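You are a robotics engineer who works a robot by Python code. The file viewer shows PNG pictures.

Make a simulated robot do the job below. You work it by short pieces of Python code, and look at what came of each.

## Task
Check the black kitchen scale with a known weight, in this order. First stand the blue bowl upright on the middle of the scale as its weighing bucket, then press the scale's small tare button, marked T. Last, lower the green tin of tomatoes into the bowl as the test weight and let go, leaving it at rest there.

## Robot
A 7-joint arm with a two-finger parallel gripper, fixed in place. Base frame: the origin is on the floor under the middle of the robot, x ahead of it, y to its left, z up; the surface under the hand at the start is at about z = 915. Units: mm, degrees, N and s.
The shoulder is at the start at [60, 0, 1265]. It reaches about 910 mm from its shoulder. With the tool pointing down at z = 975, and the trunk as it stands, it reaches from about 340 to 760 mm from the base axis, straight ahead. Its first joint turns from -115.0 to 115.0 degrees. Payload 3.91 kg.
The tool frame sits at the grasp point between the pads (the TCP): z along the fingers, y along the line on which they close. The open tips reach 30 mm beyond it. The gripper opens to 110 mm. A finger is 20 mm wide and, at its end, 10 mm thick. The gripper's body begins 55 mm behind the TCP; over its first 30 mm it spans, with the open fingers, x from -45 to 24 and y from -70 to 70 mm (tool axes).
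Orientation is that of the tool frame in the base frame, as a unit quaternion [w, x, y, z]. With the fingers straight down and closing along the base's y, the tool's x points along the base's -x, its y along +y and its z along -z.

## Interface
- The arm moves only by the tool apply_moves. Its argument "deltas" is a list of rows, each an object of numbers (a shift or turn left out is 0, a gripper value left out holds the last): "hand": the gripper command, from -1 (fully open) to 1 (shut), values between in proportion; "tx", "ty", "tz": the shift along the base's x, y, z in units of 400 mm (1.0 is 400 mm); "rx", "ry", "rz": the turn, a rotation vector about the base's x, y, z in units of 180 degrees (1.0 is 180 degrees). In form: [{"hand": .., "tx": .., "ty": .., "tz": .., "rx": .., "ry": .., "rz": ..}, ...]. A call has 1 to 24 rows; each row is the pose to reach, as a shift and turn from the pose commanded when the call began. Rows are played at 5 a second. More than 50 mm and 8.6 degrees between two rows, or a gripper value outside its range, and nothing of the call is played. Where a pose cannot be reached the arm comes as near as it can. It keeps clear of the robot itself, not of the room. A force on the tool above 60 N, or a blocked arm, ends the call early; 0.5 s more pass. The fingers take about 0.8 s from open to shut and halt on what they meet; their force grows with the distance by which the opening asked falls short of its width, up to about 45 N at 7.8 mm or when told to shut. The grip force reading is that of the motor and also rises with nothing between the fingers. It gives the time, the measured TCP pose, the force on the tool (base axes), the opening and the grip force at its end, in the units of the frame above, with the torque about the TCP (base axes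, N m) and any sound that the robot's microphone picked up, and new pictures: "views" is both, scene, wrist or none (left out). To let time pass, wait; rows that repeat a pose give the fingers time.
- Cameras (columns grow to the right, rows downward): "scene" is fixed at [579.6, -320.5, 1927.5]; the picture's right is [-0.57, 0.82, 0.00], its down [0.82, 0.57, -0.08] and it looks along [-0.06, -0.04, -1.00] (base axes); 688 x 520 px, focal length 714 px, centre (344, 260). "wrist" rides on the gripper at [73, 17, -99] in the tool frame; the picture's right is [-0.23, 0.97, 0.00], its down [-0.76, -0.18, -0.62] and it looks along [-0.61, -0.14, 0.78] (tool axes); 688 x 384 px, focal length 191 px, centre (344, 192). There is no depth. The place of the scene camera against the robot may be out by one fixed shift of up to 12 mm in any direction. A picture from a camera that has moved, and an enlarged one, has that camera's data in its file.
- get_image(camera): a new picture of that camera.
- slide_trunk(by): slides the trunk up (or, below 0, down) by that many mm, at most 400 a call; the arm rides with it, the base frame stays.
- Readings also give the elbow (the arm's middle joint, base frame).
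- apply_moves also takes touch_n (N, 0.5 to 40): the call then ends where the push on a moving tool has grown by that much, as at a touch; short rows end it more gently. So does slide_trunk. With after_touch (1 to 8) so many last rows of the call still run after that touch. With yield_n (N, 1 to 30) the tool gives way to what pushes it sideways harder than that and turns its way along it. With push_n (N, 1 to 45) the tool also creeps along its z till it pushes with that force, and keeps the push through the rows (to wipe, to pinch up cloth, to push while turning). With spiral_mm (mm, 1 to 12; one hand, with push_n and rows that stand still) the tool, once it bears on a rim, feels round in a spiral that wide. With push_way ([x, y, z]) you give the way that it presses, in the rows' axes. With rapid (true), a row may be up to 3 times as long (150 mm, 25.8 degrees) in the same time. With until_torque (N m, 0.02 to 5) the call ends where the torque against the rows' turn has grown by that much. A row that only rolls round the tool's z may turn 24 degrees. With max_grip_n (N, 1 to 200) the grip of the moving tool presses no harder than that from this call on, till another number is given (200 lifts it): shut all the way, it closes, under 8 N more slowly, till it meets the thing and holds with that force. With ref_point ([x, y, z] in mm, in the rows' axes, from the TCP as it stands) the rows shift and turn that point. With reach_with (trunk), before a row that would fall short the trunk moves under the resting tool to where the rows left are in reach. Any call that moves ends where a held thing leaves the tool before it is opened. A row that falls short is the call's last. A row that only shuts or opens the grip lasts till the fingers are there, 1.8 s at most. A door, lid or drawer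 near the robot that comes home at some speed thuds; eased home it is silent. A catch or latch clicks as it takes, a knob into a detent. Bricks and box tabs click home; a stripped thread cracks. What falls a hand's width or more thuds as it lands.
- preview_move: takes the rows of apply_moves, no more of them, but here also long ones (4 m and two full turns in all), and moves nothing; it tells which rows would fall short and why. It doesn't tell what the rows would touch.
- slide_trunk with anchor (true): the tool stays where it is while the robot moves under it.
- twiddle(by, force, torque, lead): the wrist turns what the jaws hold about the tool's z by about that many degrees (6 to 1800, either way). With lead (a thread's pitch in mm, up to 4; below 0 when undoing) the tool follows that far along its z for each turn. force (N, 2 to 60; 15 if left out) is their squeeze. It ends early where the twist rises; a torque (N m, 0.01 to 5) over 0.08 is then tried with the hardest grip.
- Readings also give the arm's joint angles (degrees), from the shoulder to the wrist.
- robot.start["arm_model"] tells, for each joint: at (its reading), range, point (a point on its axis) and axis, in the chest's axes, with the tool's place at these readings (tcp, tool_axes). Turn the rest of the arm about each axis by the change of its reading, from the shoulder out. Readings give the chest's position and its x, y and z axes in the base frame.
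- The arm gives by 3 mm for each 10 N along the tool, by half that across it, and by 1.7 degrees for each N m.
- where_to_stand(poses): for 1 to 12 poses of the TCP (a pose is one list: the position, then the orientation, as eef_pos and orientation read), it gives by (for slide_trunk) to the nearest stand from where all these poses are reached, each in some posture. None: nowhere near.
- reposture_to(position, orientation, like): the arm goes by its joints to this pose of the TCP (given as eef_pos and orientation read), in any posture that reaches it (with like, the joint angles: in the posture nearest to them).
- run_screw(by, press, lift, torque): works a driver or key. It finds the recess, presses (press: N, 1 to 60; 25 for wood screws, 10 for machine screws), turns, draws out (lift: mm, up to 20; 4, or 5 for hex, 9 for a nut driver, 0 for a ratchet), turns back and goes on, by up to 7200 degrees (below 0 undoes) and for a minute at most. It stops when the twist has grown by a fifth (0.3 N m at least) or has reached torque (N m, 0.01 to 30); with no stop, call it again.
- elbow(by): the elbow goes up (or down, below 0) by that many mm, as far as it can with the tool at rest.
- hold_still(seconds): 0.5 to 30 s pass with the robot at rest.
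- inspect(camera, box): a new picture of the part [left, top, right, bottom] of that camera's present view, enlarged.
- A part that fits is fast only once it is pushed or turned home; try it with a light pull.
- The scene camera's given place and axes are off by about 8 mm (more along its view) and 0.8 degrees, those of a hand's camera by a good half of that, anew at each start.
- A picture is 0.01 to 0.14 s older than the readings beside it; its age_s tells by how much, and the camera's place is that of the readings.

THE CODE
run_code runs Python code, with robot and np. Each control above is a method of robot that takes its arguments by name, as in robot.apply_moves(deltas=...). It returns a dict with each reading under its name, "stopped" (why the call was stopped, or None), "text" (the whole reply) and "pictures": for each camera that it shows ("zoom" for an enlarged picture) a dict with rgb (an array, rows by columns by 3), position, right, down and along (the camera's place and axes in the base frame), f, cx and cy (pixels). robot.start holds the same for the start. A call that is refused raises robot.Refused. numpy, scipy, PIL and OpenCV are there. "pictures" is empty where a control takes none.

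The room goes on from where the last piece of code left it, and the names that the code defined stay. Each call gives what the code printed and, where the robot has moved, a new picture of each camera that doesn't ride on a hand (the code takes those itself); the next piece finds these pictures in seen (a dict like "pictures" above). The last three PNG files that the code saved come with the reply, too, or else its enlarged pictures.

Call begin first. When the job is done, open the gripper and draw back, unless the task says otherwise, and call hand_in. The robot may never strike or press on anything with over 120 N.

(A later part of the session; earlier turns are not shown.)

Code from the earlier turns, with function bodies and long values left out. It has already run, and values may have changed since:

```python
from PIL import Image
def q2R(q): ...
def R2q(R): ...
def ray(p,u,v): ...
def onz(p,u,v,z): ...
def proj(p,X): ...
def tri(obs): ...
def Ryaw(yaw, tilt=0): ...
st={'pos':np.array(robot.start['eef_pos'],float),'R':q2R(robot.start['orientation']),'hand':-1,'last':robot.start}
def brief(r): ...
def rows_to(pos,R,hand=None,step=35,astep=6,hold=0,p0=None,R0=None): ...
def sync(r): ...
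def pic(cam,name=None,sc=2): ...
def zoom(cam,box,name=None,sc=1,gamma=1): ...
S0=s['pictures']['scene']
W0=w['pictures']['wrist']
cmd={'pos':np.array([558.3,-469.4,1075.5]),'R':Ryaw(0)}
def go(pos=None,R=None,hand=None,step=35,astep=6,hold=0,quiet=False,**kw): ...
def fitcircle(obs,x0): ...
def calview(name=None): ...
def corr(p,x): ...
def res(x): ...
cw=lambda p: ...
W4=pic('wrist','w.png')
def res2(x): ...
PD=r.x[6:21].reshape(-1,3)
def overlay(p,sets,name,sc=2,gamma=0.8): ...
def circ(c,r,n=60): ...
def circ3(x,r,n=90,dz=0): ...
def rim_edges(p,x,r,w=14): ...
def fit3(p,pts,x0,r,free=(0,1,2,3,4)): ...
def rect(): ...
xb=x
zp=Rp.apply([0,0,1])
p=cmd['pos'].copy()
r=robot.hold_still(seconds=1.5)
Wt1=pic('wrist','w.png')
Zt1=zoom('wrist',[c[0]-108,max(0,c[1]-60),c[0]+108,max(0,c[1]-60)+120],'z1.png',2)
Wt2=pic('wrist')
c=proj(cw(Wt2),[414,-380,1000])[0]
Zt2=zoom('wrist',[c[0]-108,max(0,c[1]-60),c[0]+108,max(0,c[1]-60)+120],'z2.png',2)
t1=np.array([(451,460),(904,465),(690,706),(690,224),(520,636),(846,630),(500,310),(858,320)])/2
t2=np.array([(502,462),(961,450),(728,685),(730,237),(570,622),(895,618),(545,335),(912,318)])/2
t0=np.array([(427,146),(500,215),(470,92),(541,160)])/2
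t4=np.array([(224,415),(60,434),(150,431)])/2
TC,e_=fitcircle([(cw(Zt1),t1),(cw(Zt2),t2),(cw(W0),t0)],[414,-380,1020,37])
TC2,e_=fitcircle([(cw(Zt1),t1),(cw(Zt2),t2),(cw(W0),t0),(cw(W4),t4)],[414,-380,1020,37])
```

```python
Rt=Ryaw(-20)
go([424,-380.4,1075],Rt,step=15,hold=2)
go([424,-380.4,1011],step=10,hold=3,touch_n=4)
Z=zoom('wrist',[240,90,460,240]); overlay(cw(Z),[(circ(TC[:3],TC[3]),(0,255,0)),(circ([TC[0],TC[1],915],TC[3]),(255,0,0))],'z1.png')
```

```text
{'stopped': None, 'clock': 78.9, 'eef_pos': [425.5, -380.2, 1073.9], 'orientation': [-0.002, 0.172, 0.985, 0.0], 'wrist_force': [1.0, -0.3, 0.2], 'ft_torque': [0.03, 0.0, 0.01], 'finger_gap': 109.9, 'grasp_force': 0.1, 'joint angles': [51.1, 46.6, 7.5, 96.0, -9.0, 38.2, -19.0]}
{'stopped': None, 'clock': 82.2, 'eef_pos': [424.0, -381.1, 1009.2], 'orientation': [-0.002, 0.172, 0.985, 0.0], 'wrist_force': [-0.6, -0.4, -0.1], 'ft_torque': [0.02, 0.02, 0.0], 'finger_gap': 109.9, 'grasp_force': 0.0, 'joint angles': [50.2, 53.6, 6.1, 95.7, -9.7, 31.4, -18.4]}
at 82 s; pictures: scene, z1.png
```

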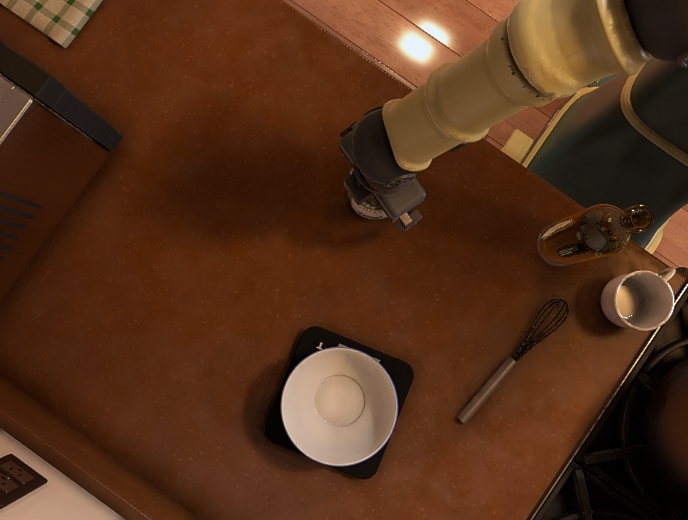

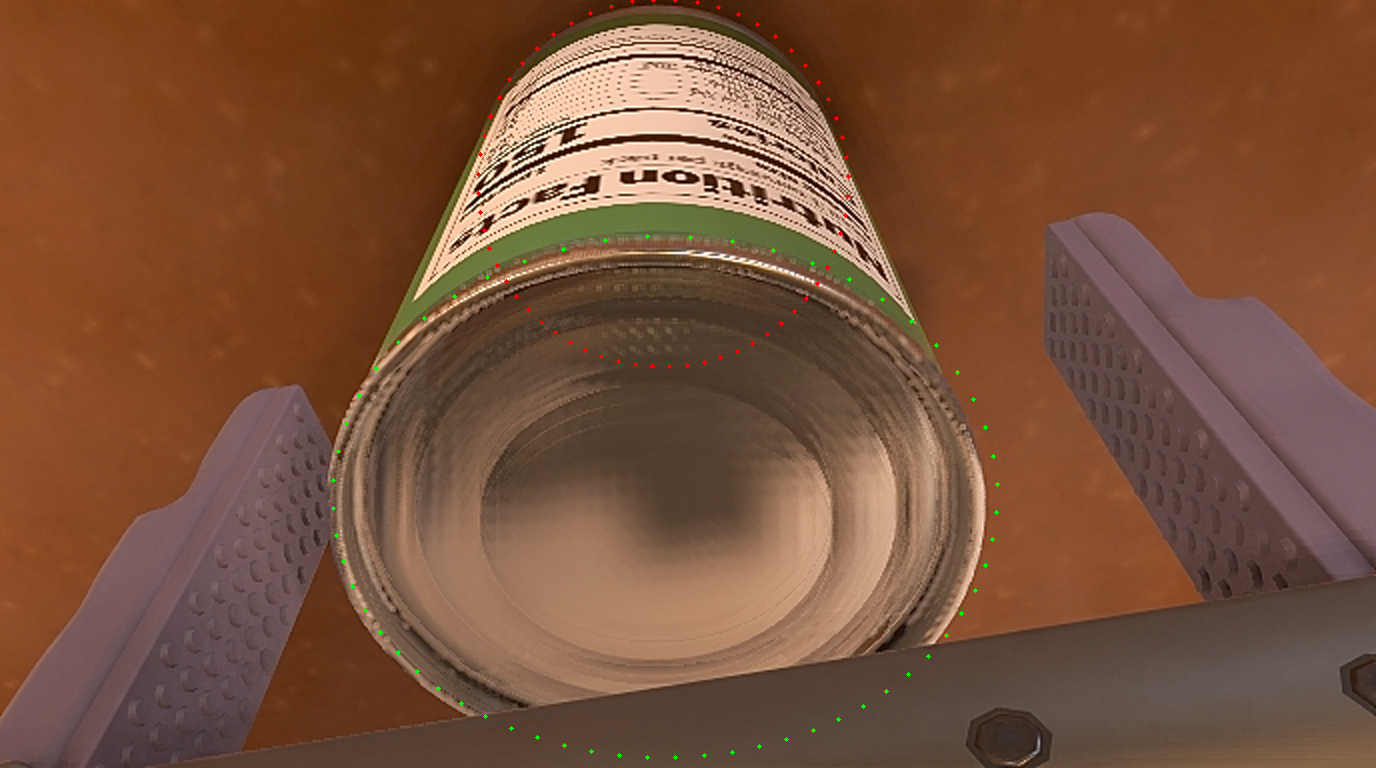

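```python
r=robot.apply_moves(deltas=[{'hand':h} for h in [-0.8,-0.6,-0.5,-0.42,-0.35,-0.28,-0.1,0.3,1,1,1]]); sync(r); brief(r)
Pg=st['pos'].copy()
go([424,-380.4,1035],step=5,hold=3)
r=robot.hold_still(seconds=1); print(r['text'])
Zh=zoom('wrist',[240,80,460,240]); d=st['pos']-Pg
overlay(cw(Zh),[(circ(TC[:3]+d,TC[3]),(0,255,0)),(circ(np.array([TC[0],TC[1],915])+d,TC[3]),(255,0,0))],'z1.png')
```

```text
{'stopped': None, 'clock': 85.1, 'eef_pos': [424.2, -381.3, 1009.2], 'orientation': [-0.001, 0.172, 0.985, 0.0], 'wrist_force': [-0.3, -0.6, 1.0], 'ft_torque': [0.02, 0.02, 0.01], 'finger_gap': 74.6, 'grasp_force': 44.7, 'joint angles': [50.2, 53.6, 6.1, 95.6, -9.7, 31.5, -18.5]}
{'stopped': None, 'clock': 86.8, 'eef_pos': [424.9, -380.2, 1033.5], 'orientation': [-0.002, 0.172, 0.985, 0.001], 'wrist_force': [-0.2, 0.5, -4.6], 'ft_torque': [0.01, -0.03, -0.02], 'finger_gap': 74.6, 'grasp_force': 44.3, 'joint angles': [50.5, 51.0, 6.5, 95.8, -9.3, 33.9, -18.8]}
clock: 87.8
eef_pos: [424.9, -380.3, 1033.5]
orientation: [-0.002, 0.172, 0.985, 0.001]
wrist_force: [0.2, -0.1, -3.1]
mean force: [-0.05, 0.0, -4.43]
ft_torque: [0.01, 0.01, 0.0]
finger_gap: 74.6
grasp_force: 44.6
joint angles: [50.5, 51.0, 6.5, 95.8, -9.3, 33.9, -18.8]
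elbow: [273.0, -246.7, 1477.5]
trunk travel left (down, up): [-847.0, 143.0]
chest position: [0.7, -0.1, 1261.1]
chest axes: [[1.0, 0.0001, -0.0004], [-0.0001, 1.0, 0.0003], [0.0004, -0.0003, 1.0]]
at 88 s; pictures: scene, z1.png
```

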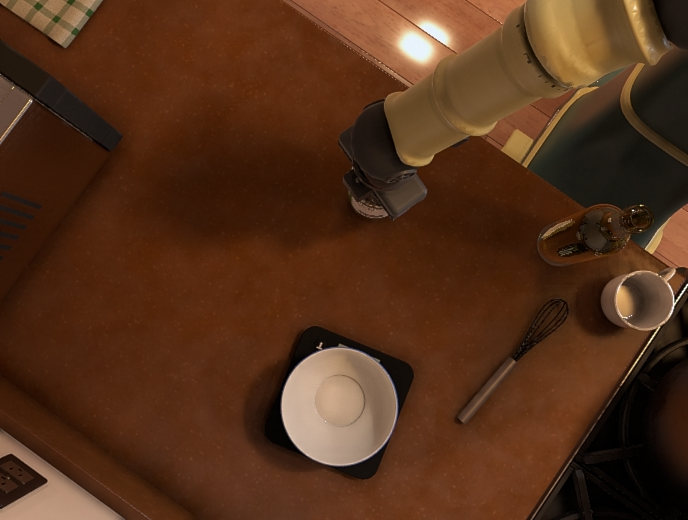

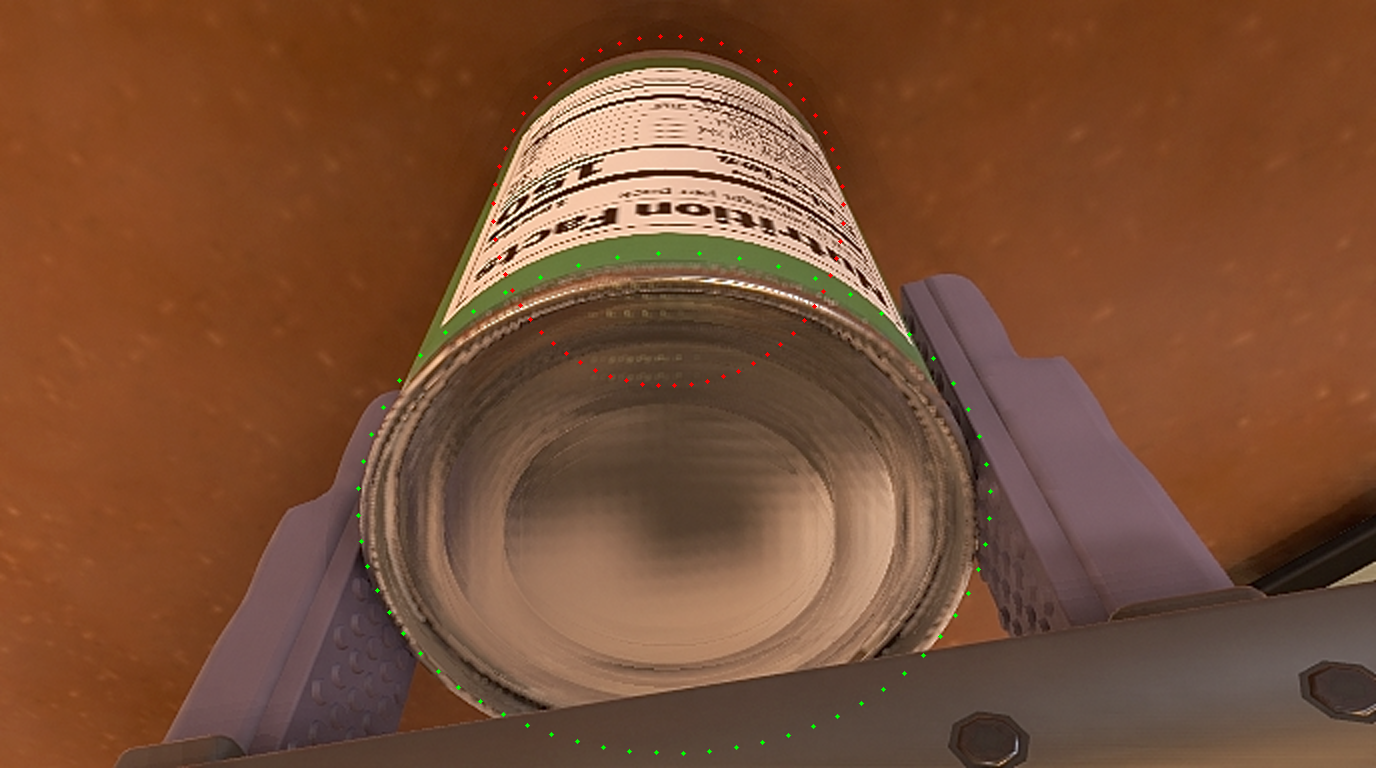

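```python
go([424,-380.4,1140],step=18,quiet=True)
go([686,-257,1140],step=18,hold=2)
go([686,-257,1110],step=10,hold=3,touch_n=4)
Z=zoom('wrist',[230,50,470,240]); q=cw(Z); d=st['pos']-Pg
overlay(q,[(circ(TC[:3]+d,TC[3]),(0,255,0)),(circ(np.array([TC[0],TC[1],915])+d,TC[3]),(255,0,0)),(circ3(xb,73.5),(0,255,255)),(PD,(255,0,255))],'z1.png')
x=xb.copy()
for w_ in (8,5):
    pts=rim_edges(q,x,73.5,w_); x,e_=fit3(q,pts,x,73.5,free=(0,1,2))
print(np.round(x,1),e_,len(pts))
```

```text
{'stopped': None, 'clock': 93.4, 'eef_pos': [687.0, -256.5, 1138.1], 'orientation': [-0.002, 0.172, 0.985, 0.001], 'wrist_force': [-0.4, -0.7, -3.9], 'ft_torque': [-0.01, -0.01, 0.05], 'finger_gap': 74.6, 'grasp_force': 44.8, 'joint angles': [24.2, 65.0, 6.3, 41.0, -6.0, 74.5, 0.0]}
{'stopped': None, 'clock': 96.0, 'eef_pos': [686.8, -257.4, 1109.2], 'orientation': [-0.002, 0.172, 0.985, 0.001], 'wrist_force': [0.0, -0.3, -4.6], 'ft_torque': [-0.02, -0.01, 0.01], 'finger_gap': 74.6, 'grasp_force': 44.7, 'joint angles': [24.3, 66.8, 6.2, 42.3, -6.0, 71.4, -0.1]}
[ 683.9 -256.9 1004.5    0.4    0.5] 0.2516429948920944 46
at 96 s; pictures: scene, z1.png
```

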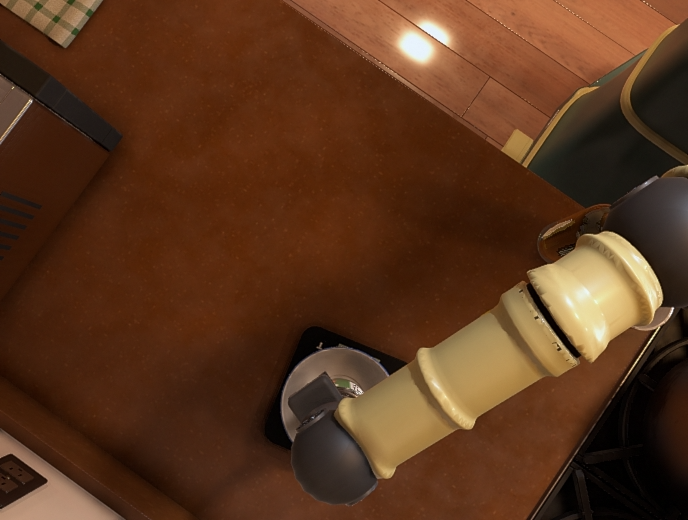

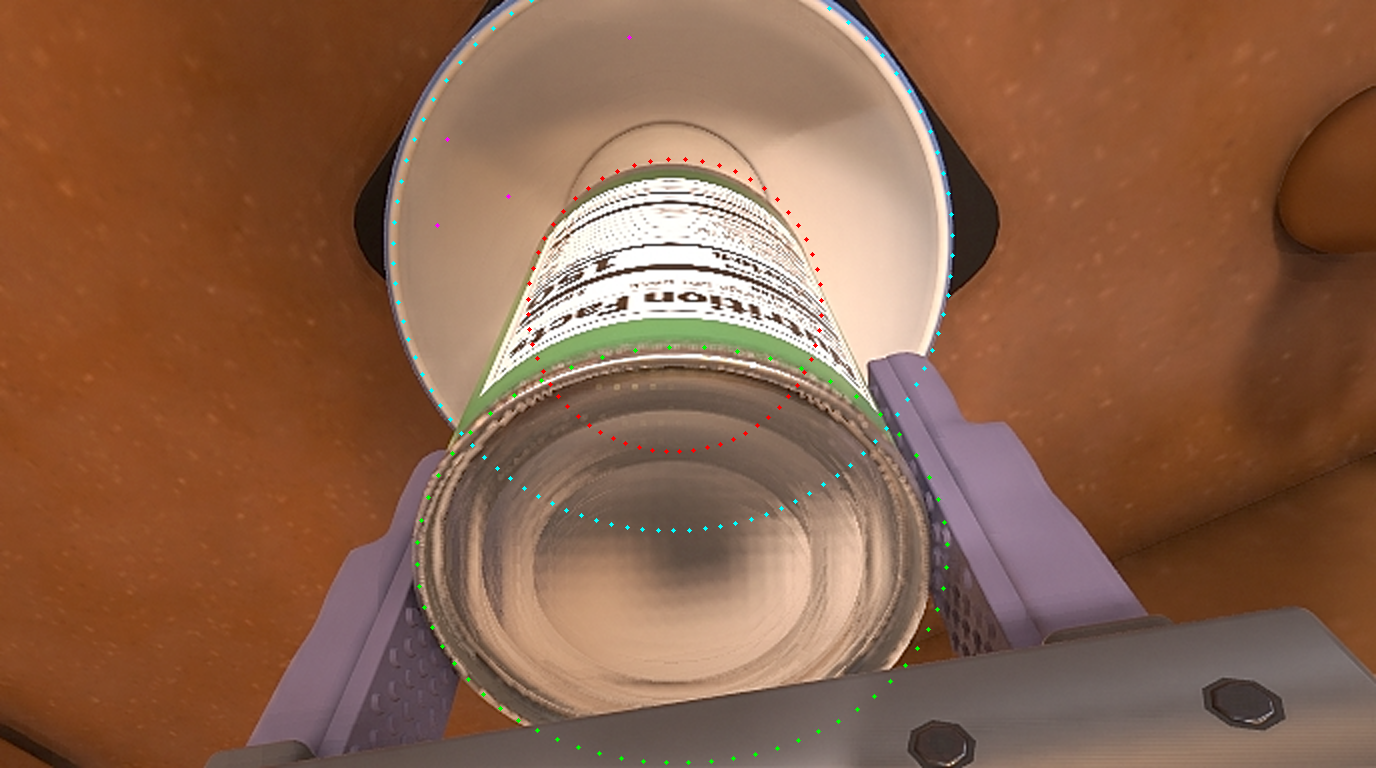

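```python
go([683.5,-256.3,1060],step=8,hold=3,touch_n=3)
Z=zoom('wrist',[220,40,470,240]); q=cw(Z); d=st['pos']-Pg
x=xb.copy()
for w_ in (10,5):
    pts=rim_edges(q,x,73.5,w_); x,e_=fit3(q,pts,x,73.5,free=(0,1,2))
print(np.round(x,1),e_,len(pts))
overlay(q,[(circ(TC[:3]+d,TC[3]),(0,255,0)),(circ(np.array([TC[0],TC[1],915])+d,TC[3]),(255,0,0)),(circ3(x,73.5),(0,255,255)),(circ([x[0],x[1],948],34.2),(0,0,255))],'z1.png')
```

```text
{'stopped': None, 'clock': 98.8, 'eef_pos': [684.9, -258.5, 1058.7], 'orientation': [-0.002, 0.172, 0.985, 0.001], 'wrist_force': [-1.3, 0.2, -4.1], 'ft_torque': [0.05, 0.02, -0.02], 'finger_gap': 74.6, 'grasp_force': 44.5, 'joint angles': [24.4, 69.6, 5.8, 45.7, -6.1, 65.2, 0.1]}
[ 685.2 -256.6 1004.1    0.4    0.5] 0.21111632310503126 63
at 99 s; pictures: scene, z1.png
```

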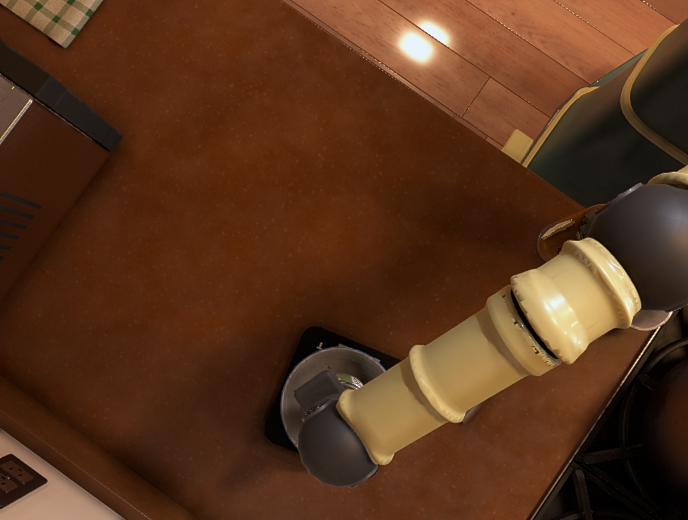

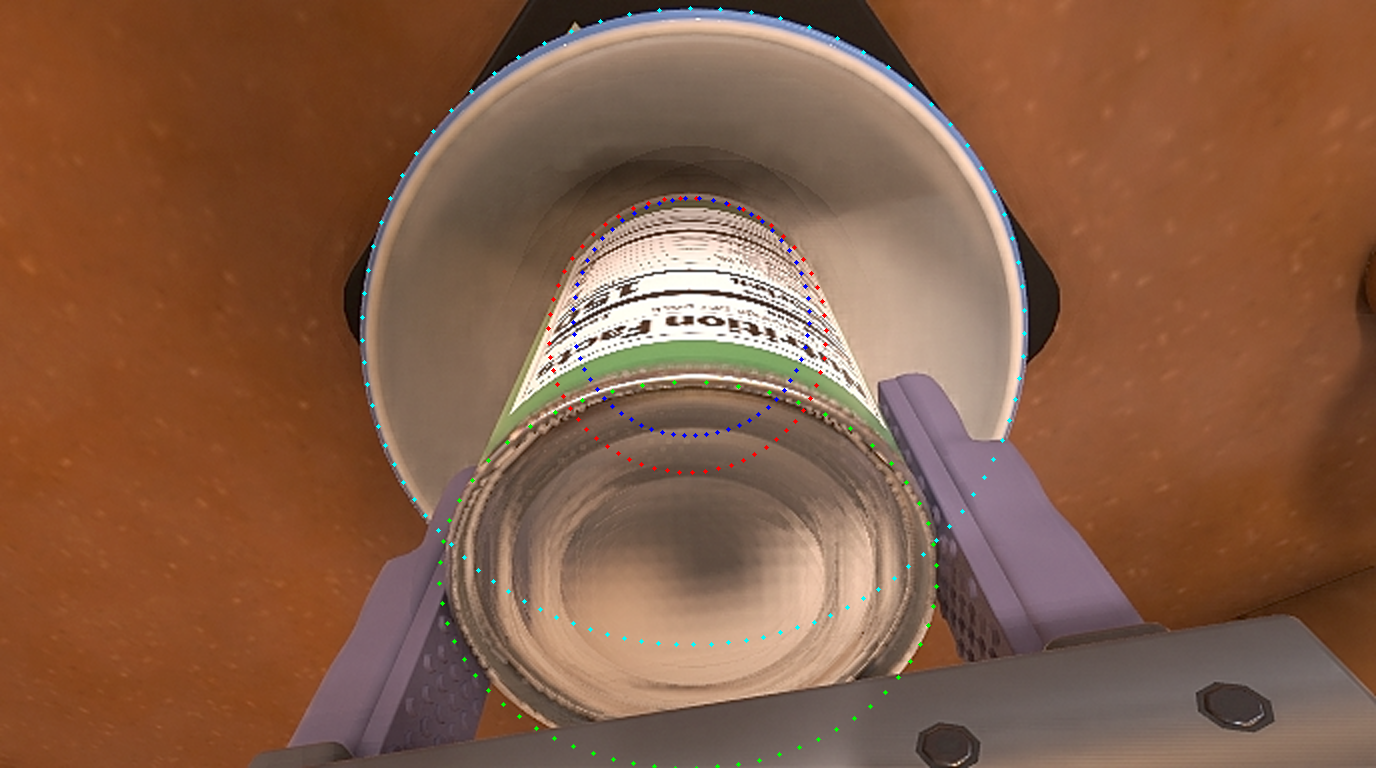

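```python
r=go([683.8,-256.0,1054],step=2,hold=1,touch_n=3)
if not r['stopped']: r=go([683.8,-256.0,1036],step=0.8,touch_n=3.5)
r=robot.hold_still(seconds=1); print(r['text'])
Z=zoom('wrist',[220,40,470,240],'z1.png',2)
```

```text
{'stopped': None, 'clock': 100.2, 'eef_pos': [684.7, -257.5, 1051.3], 'orientation': [-0.002, 0.172, 0.985, 0.001], 'wrist_force': [0.2, 0.3, -4.8], 'ft_torque': [0.0, 0.02, -0.01], 'finger_gap': 74.6, 'grasp_force': 45.1, 'joint angles': [24.3, 70.4, 5.8, 45.1, -6.1, 64.9, 0.1]}
{'stopped': "stopped in row 18: the force on the tool changed by as much as was asked; the commanded pose now lies on the row's line, as far along as the tool got", 'clock': 104.2, 'eef_pos': [684.2, -257.0, 1041.4], 'orientation': [-0.001, 0.172, 0.985, 0.0], 'wrist_force': [1.4, -0.5, -3.9], 'ft_torque': [0.06, -0.08, -0.01], 'finger_gap': 74.6, 'grasp_force': 44.5, 'joint angles': [24.3, 71.0, 5.7, 45.8, -6.0, 63.6, 0.1]}
TEXT: clock: 104.2
eef_pos: [684.2, -257.0, 1041.4]
orientation: [-0.001, 0.172, 0.985, 0.0]
wrist_force: [1.4, -0.5, -3.9]
ft_torque: [0.06, -0.08, -0.01]
finger_gap: 74.6
grasp_force: 44.5
joint angles: [24.3, 71.0, 5.7, 45.8, -6.0, 63.6, 0.1]
elbow: [408.3, -150.3, 1351.6]
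joints allow a turn about the tool's z of: [190.0, -190.0]
trunk travel left (down, up): [-847.0, 143.0]
chest position: [0.9, 0.1, 1261.1]
chest axes: [[1.0, 0.0001, -0.0006], [-0.0001, 1.0, 0.0001], [0.0006, -0.0001, 1.0]]
stopped in row 18: the force on the tool changed by as much as was asked; the commanded pose now lies on the row's line, as far along as the tool got
clock: 105.2
eef_pos: [684.2, -257.1, 1041.4]
orientation: [-0.001, 0.172, 0.985, 0.0]
wrist_force: [0.5, 0.1, -3.2]
mean force: [1.04, -0.24, -3.62]
ft_torque: [-0.01, 0.0, -0.02]
finger_gap: 74.6
grasp_force: 44.4
joint angles: [24.3, 71.0, 5.7, 45.7, -6.0, 63.7, 0.1]
elbow: [408.3, -150.3, 1351.6]
trunk travel left (down, up): [-847.0, 143.0]
chest position: [1.0, 0.0, 1261.1]
chest axes: [[1.0, 0.0001, -0.0007], [-0.0001, 1.0, 0.0001], [0.0007, -0.0001, 1.0]]
at 105 s; pictures: scene, z1.png
```

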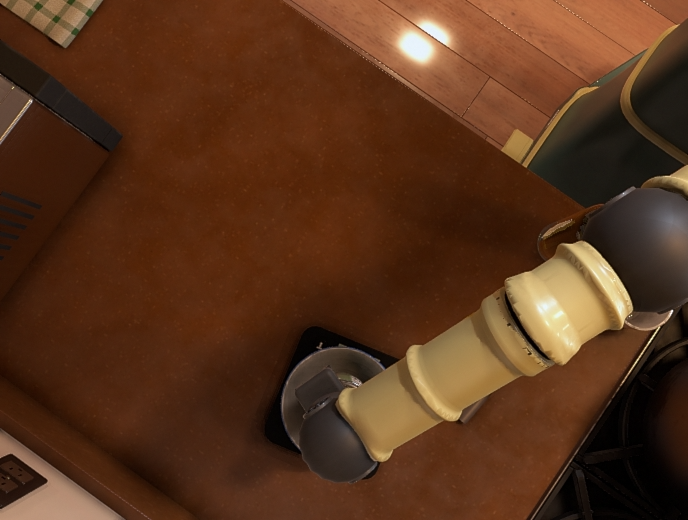

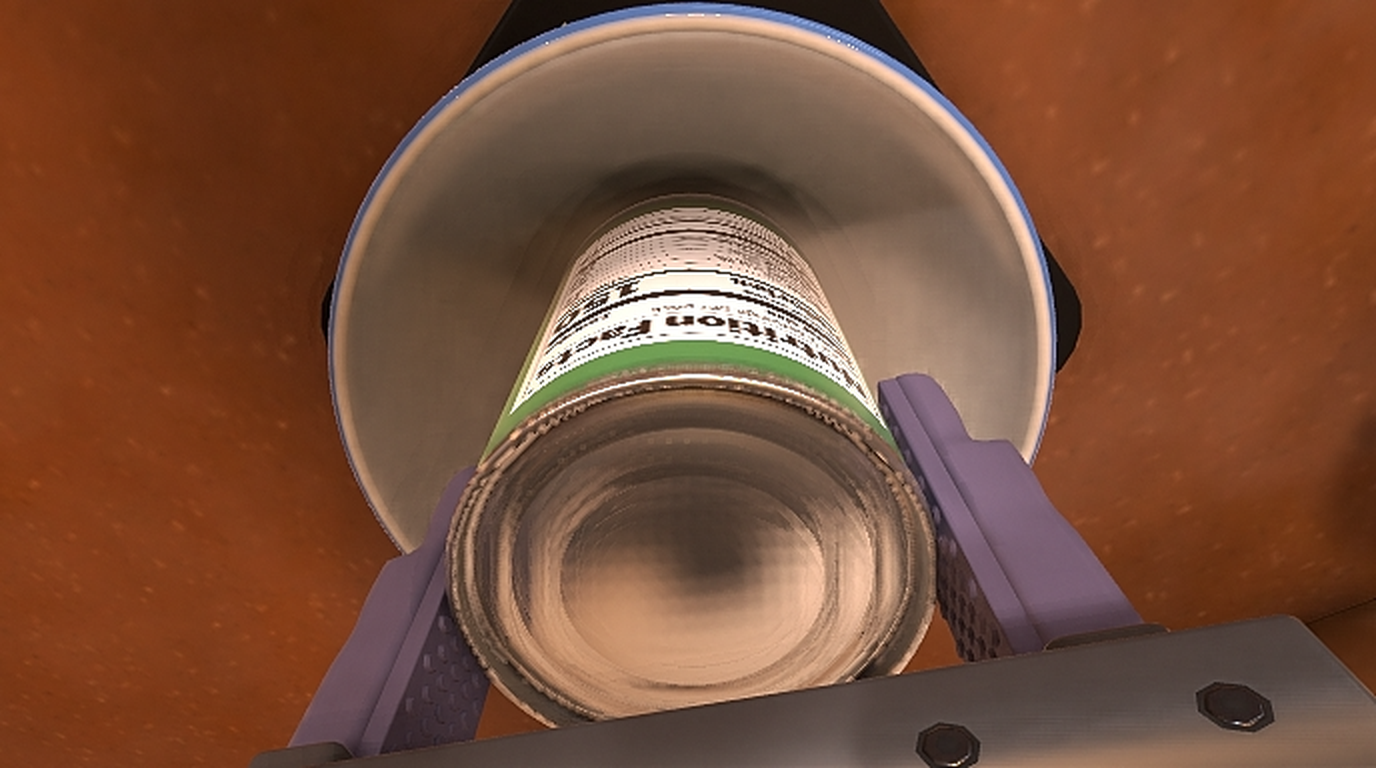

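```python
import re
def meanf(t=0.8):
    r=robot.hold_still(seconds=t); sync(r); return np.array(r['mean force'])
F=np.array([1.04,-0.24,-3.62])
for i in range(10):
    dxy=np.clip(F[:2]*0.5,-0.7,0.7)
    go(cmd['pos']+[dxy[0],dxy[1],-0.5],hold=1,quiet=True)
    F=meanf(); print(st['pos'],F,st['last']['ft_torque'])
    if F[2]>-0.8: break
```

```text
[ 684.2 -257.1 1041.4] [ 0.91  0.4  -4.11] [0.02, -0.04, 0.01]
[ 684.3 -257.1 1041.2] [ 0.41 -0.18 -3.5 ] [-0.06, 0.02, 0.03]
[ 684.3 -257.1 1041.2] [ 0.66 -0.2  -3.1 ] [0.03, -0.02, -0.02]
[ 684.5 -257.1 1041. ] [ 0.23 -1.4  -2.03] [-0.08, 0.0, -0.04]
[ 684.7 -257.3 1040.9] [ 0.04 -1.12  0.94] [0.01, 0.06, -0.02]
at 112 s; pictures: scene
```

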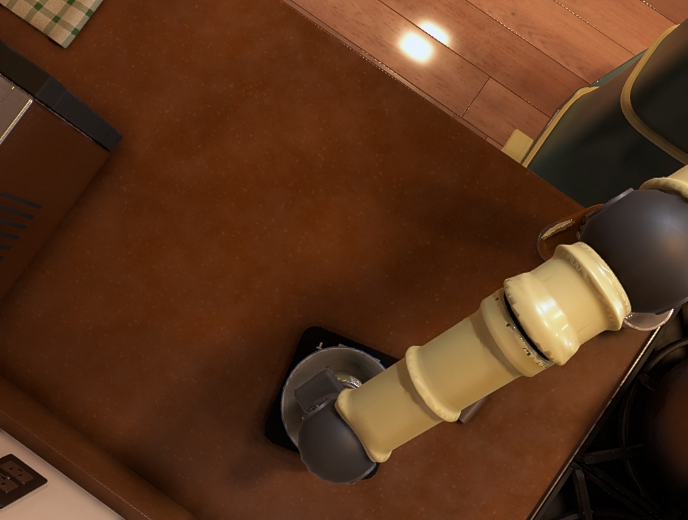

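```python
r=robot.apply_moves(deltas=[{'hand':h} for h in [-0.22,-0.28,-0.34,-0.4,-0.46,-0.55,-0.65,-0.75,-0.85,-0.85,-0.85]]); sync(r); brief(r)
Z=zoom('wrist',[220,40,470,240],'z1.png',2)
go(cmd['pos']+[0,0,90],step=10,hold=1)
Z=zoom('wrist',[220,20,470,220],'z2.png',2)
```

```text
{'stopped': None, 'clock': 114.9, 'eef_pos': [685.6, -256.7, 1040.4], 'orientation': [-0.004, 0.172, 0.985, 0.0], 'wrist_force': [0.3, 0.6, 0.4], 'ft_torque': [0.03, -0.01, 0.0], 'finger_gap': 101.4, 'grasp_force': 0.1, 'joint angles': [24.2, 72.0, 5.7, 43.7, -6.0, 65.0, 0.0]}
{'stopped': None, 'clock': 117.3, 'eef_pos': [685.9, -256.7, 1129.7], 'orientation': [-0.004, 0.172, 0.985, 0.0], 'wrist_force': [0.0, -0.1, -0.2], 'ft_torque': [-0.01, -0.01, 0.0], 'finger_gap': 101.4, 'grasp_force': 0.1, 'joint angles': [24.2, 65.4, 5.7, 41.7, -5.4, 73.6, -0.4]}
at 117 s; pictures: scene, z1.png, z2.png
```

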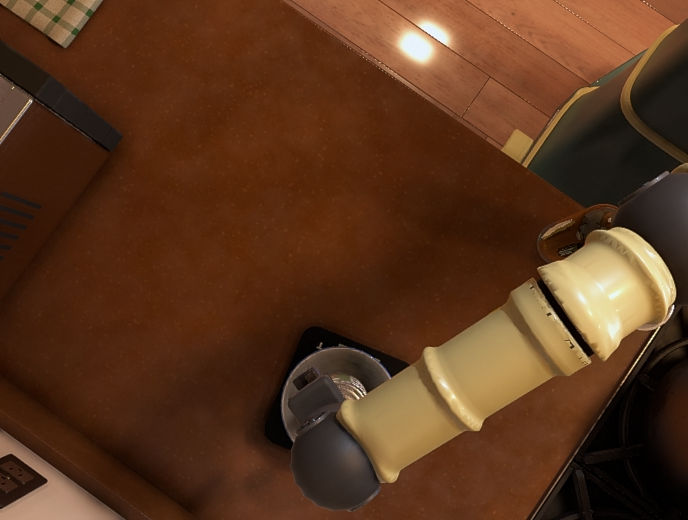

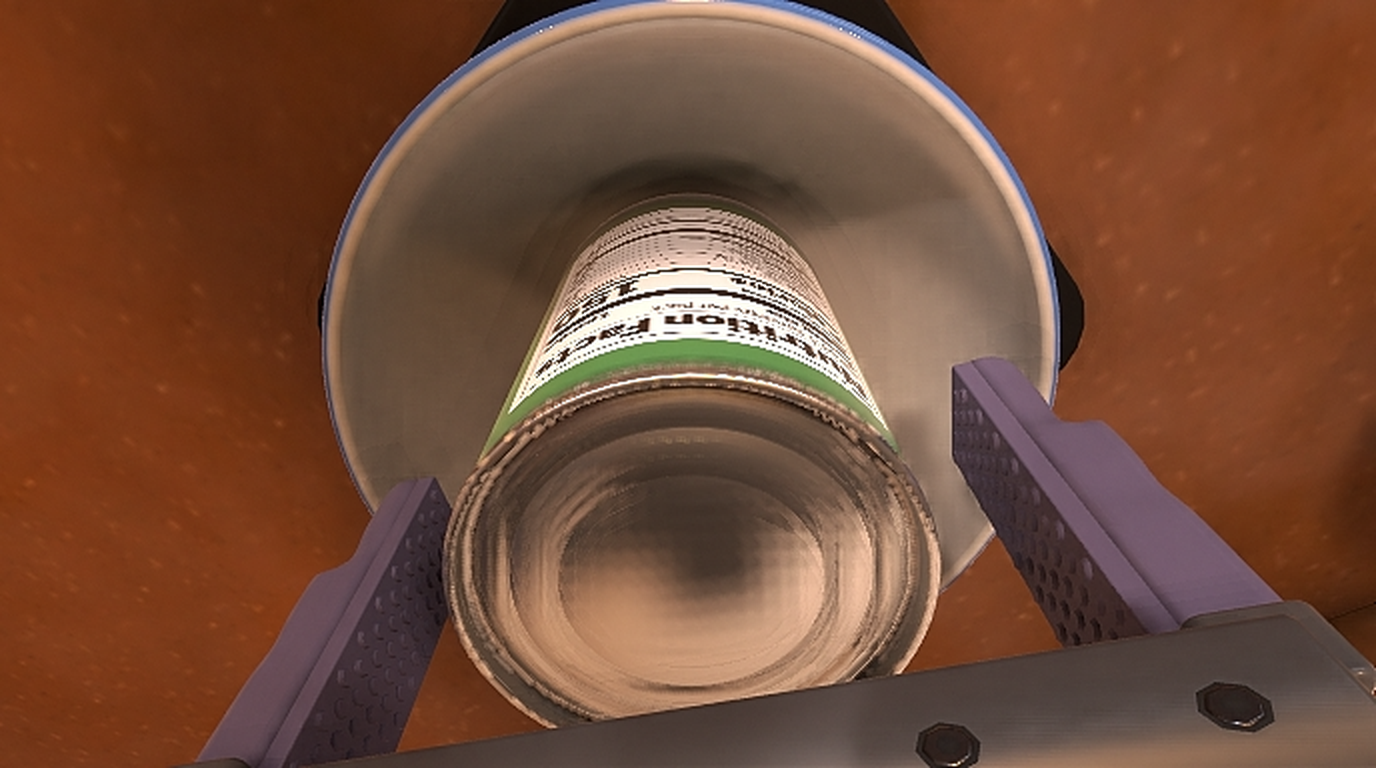

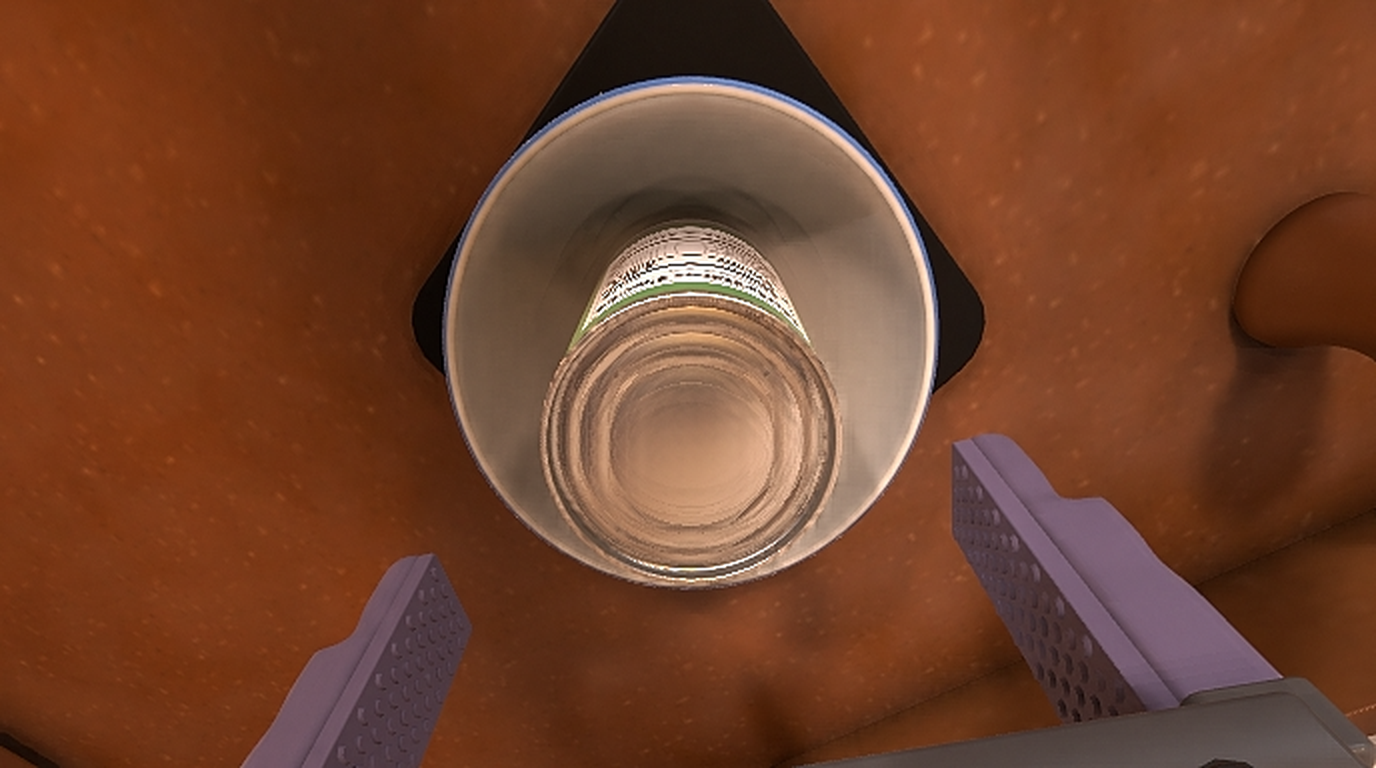

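```python
go([620,-290,1160],Ryaw(-5),hand=-1,step=20,quiet=True)
go([540,-320,1130],Ryaw(15,15),step=20,hold=1)
robot.hold_still(seconds=2)
Z=zoom('wrist',[250,90,470,240],'z1.png',2,0.8)
go([480,-330,1230],Ryaw(0),step=25,hold=1)
robot.hold_still(seconds=3)
S1=pic('scene')
Image.fromarray(np.hstack([S0['rgb'],S1['rgb']])).save('m.png')
zoom('scene',[250,310,430,490],'z2.png',1,0.7)
```

```text
{'stopped': None, 'clock': 120.8, 'eef_pos': [540.1, -320.4, 1130.3], 'orientation': [0.128, -0.127, 0.984, 0.015], 'wrist_force': [-0.5, 0.2, 0.6], 'ft_torque': [-0.04, 0.02, -0.01], 'finger_gap': 109.5, 'grasp_force': 0.1, 'joint angles': [51.7, 45.2, 21.8, 90.9, -6.2, 36.8, -47.4]}
{'stopped': None, 'clock': 124.5, 'eef_pos': [478.4, -328.7, 1229.4], 'orientation': [-0.003, 0.001, 1.0, 0.0], 'wrist_force': [0.3, -0.1, 0.9], 'ft_torque': [0.04, 0.01, -0.02], 'finger_gap': 109.5, 'grasp_force': 0.1, 'joint angles': [45.7, 34.2, 11.8, 87.4, -8.0, 59.4, -31.6]}
at 127 s; pictures: scene, z1.png, m.png, z2.png
```

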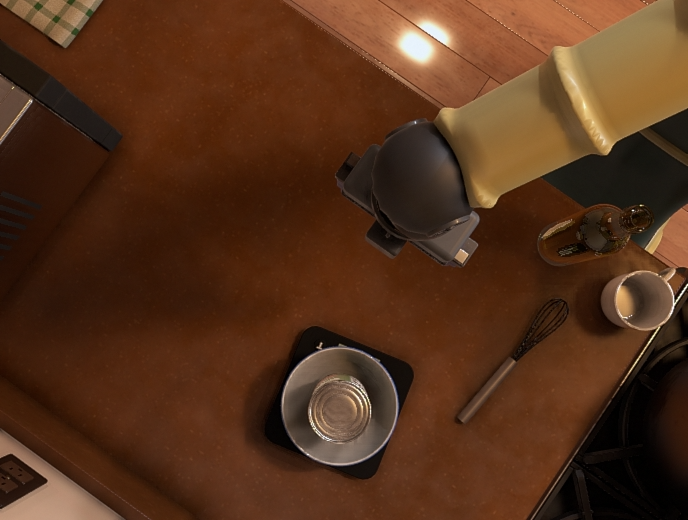

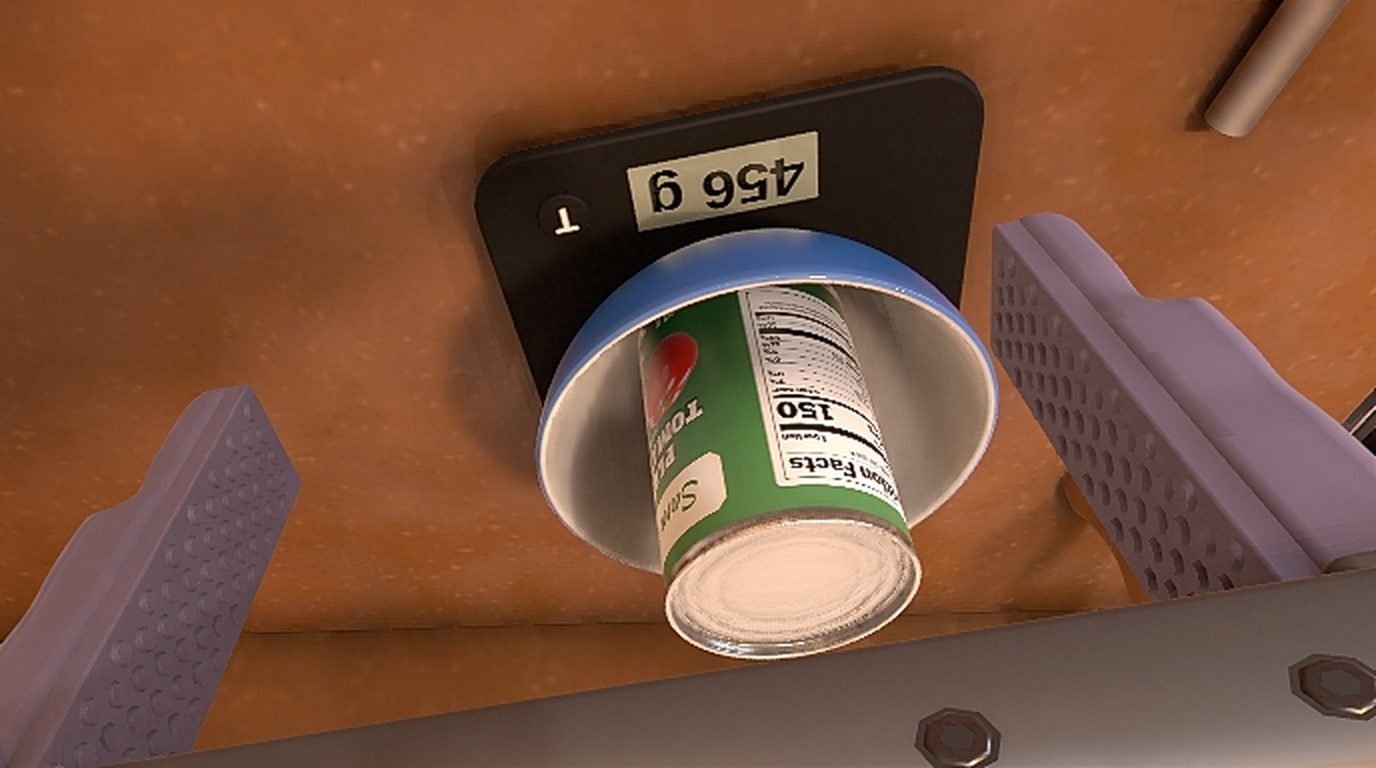

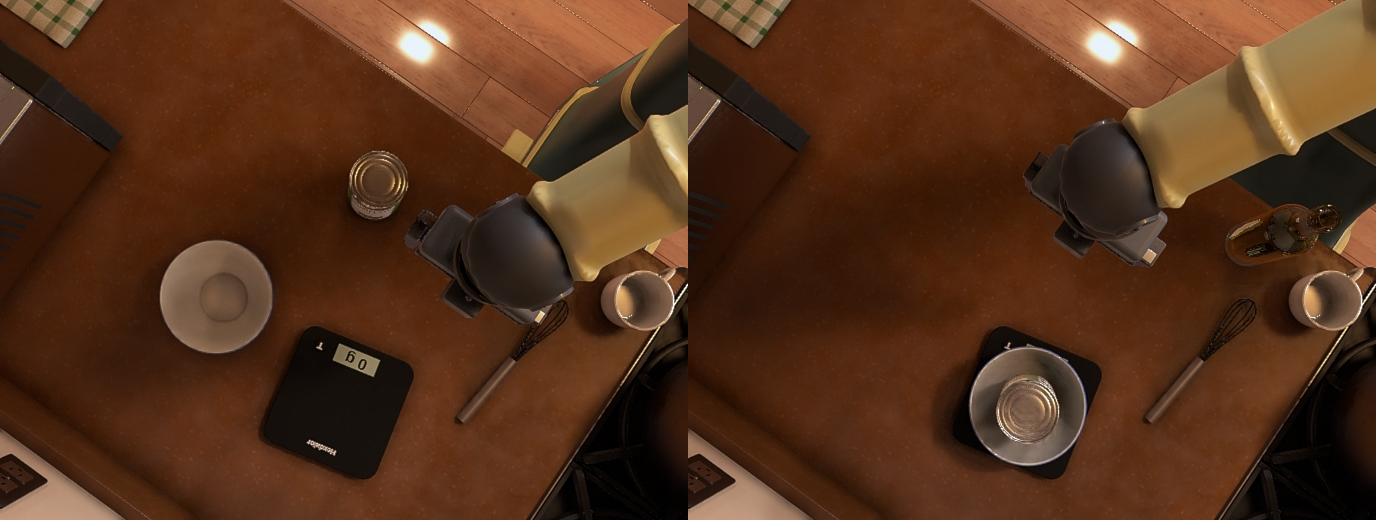

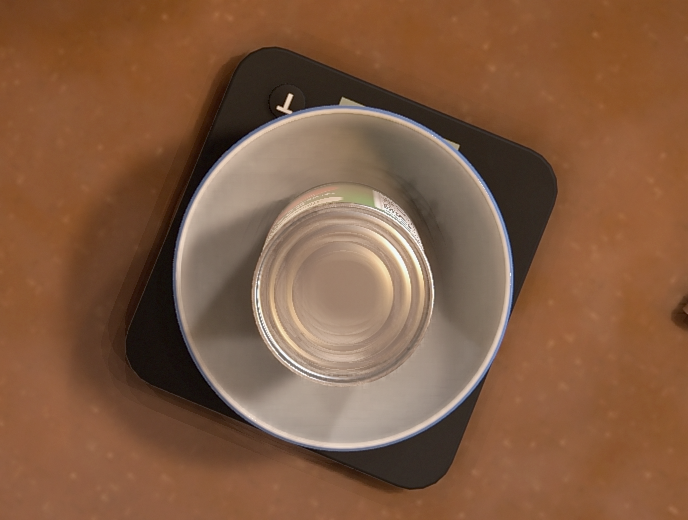

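Request:
hand_in()

```text
Handed in.
```

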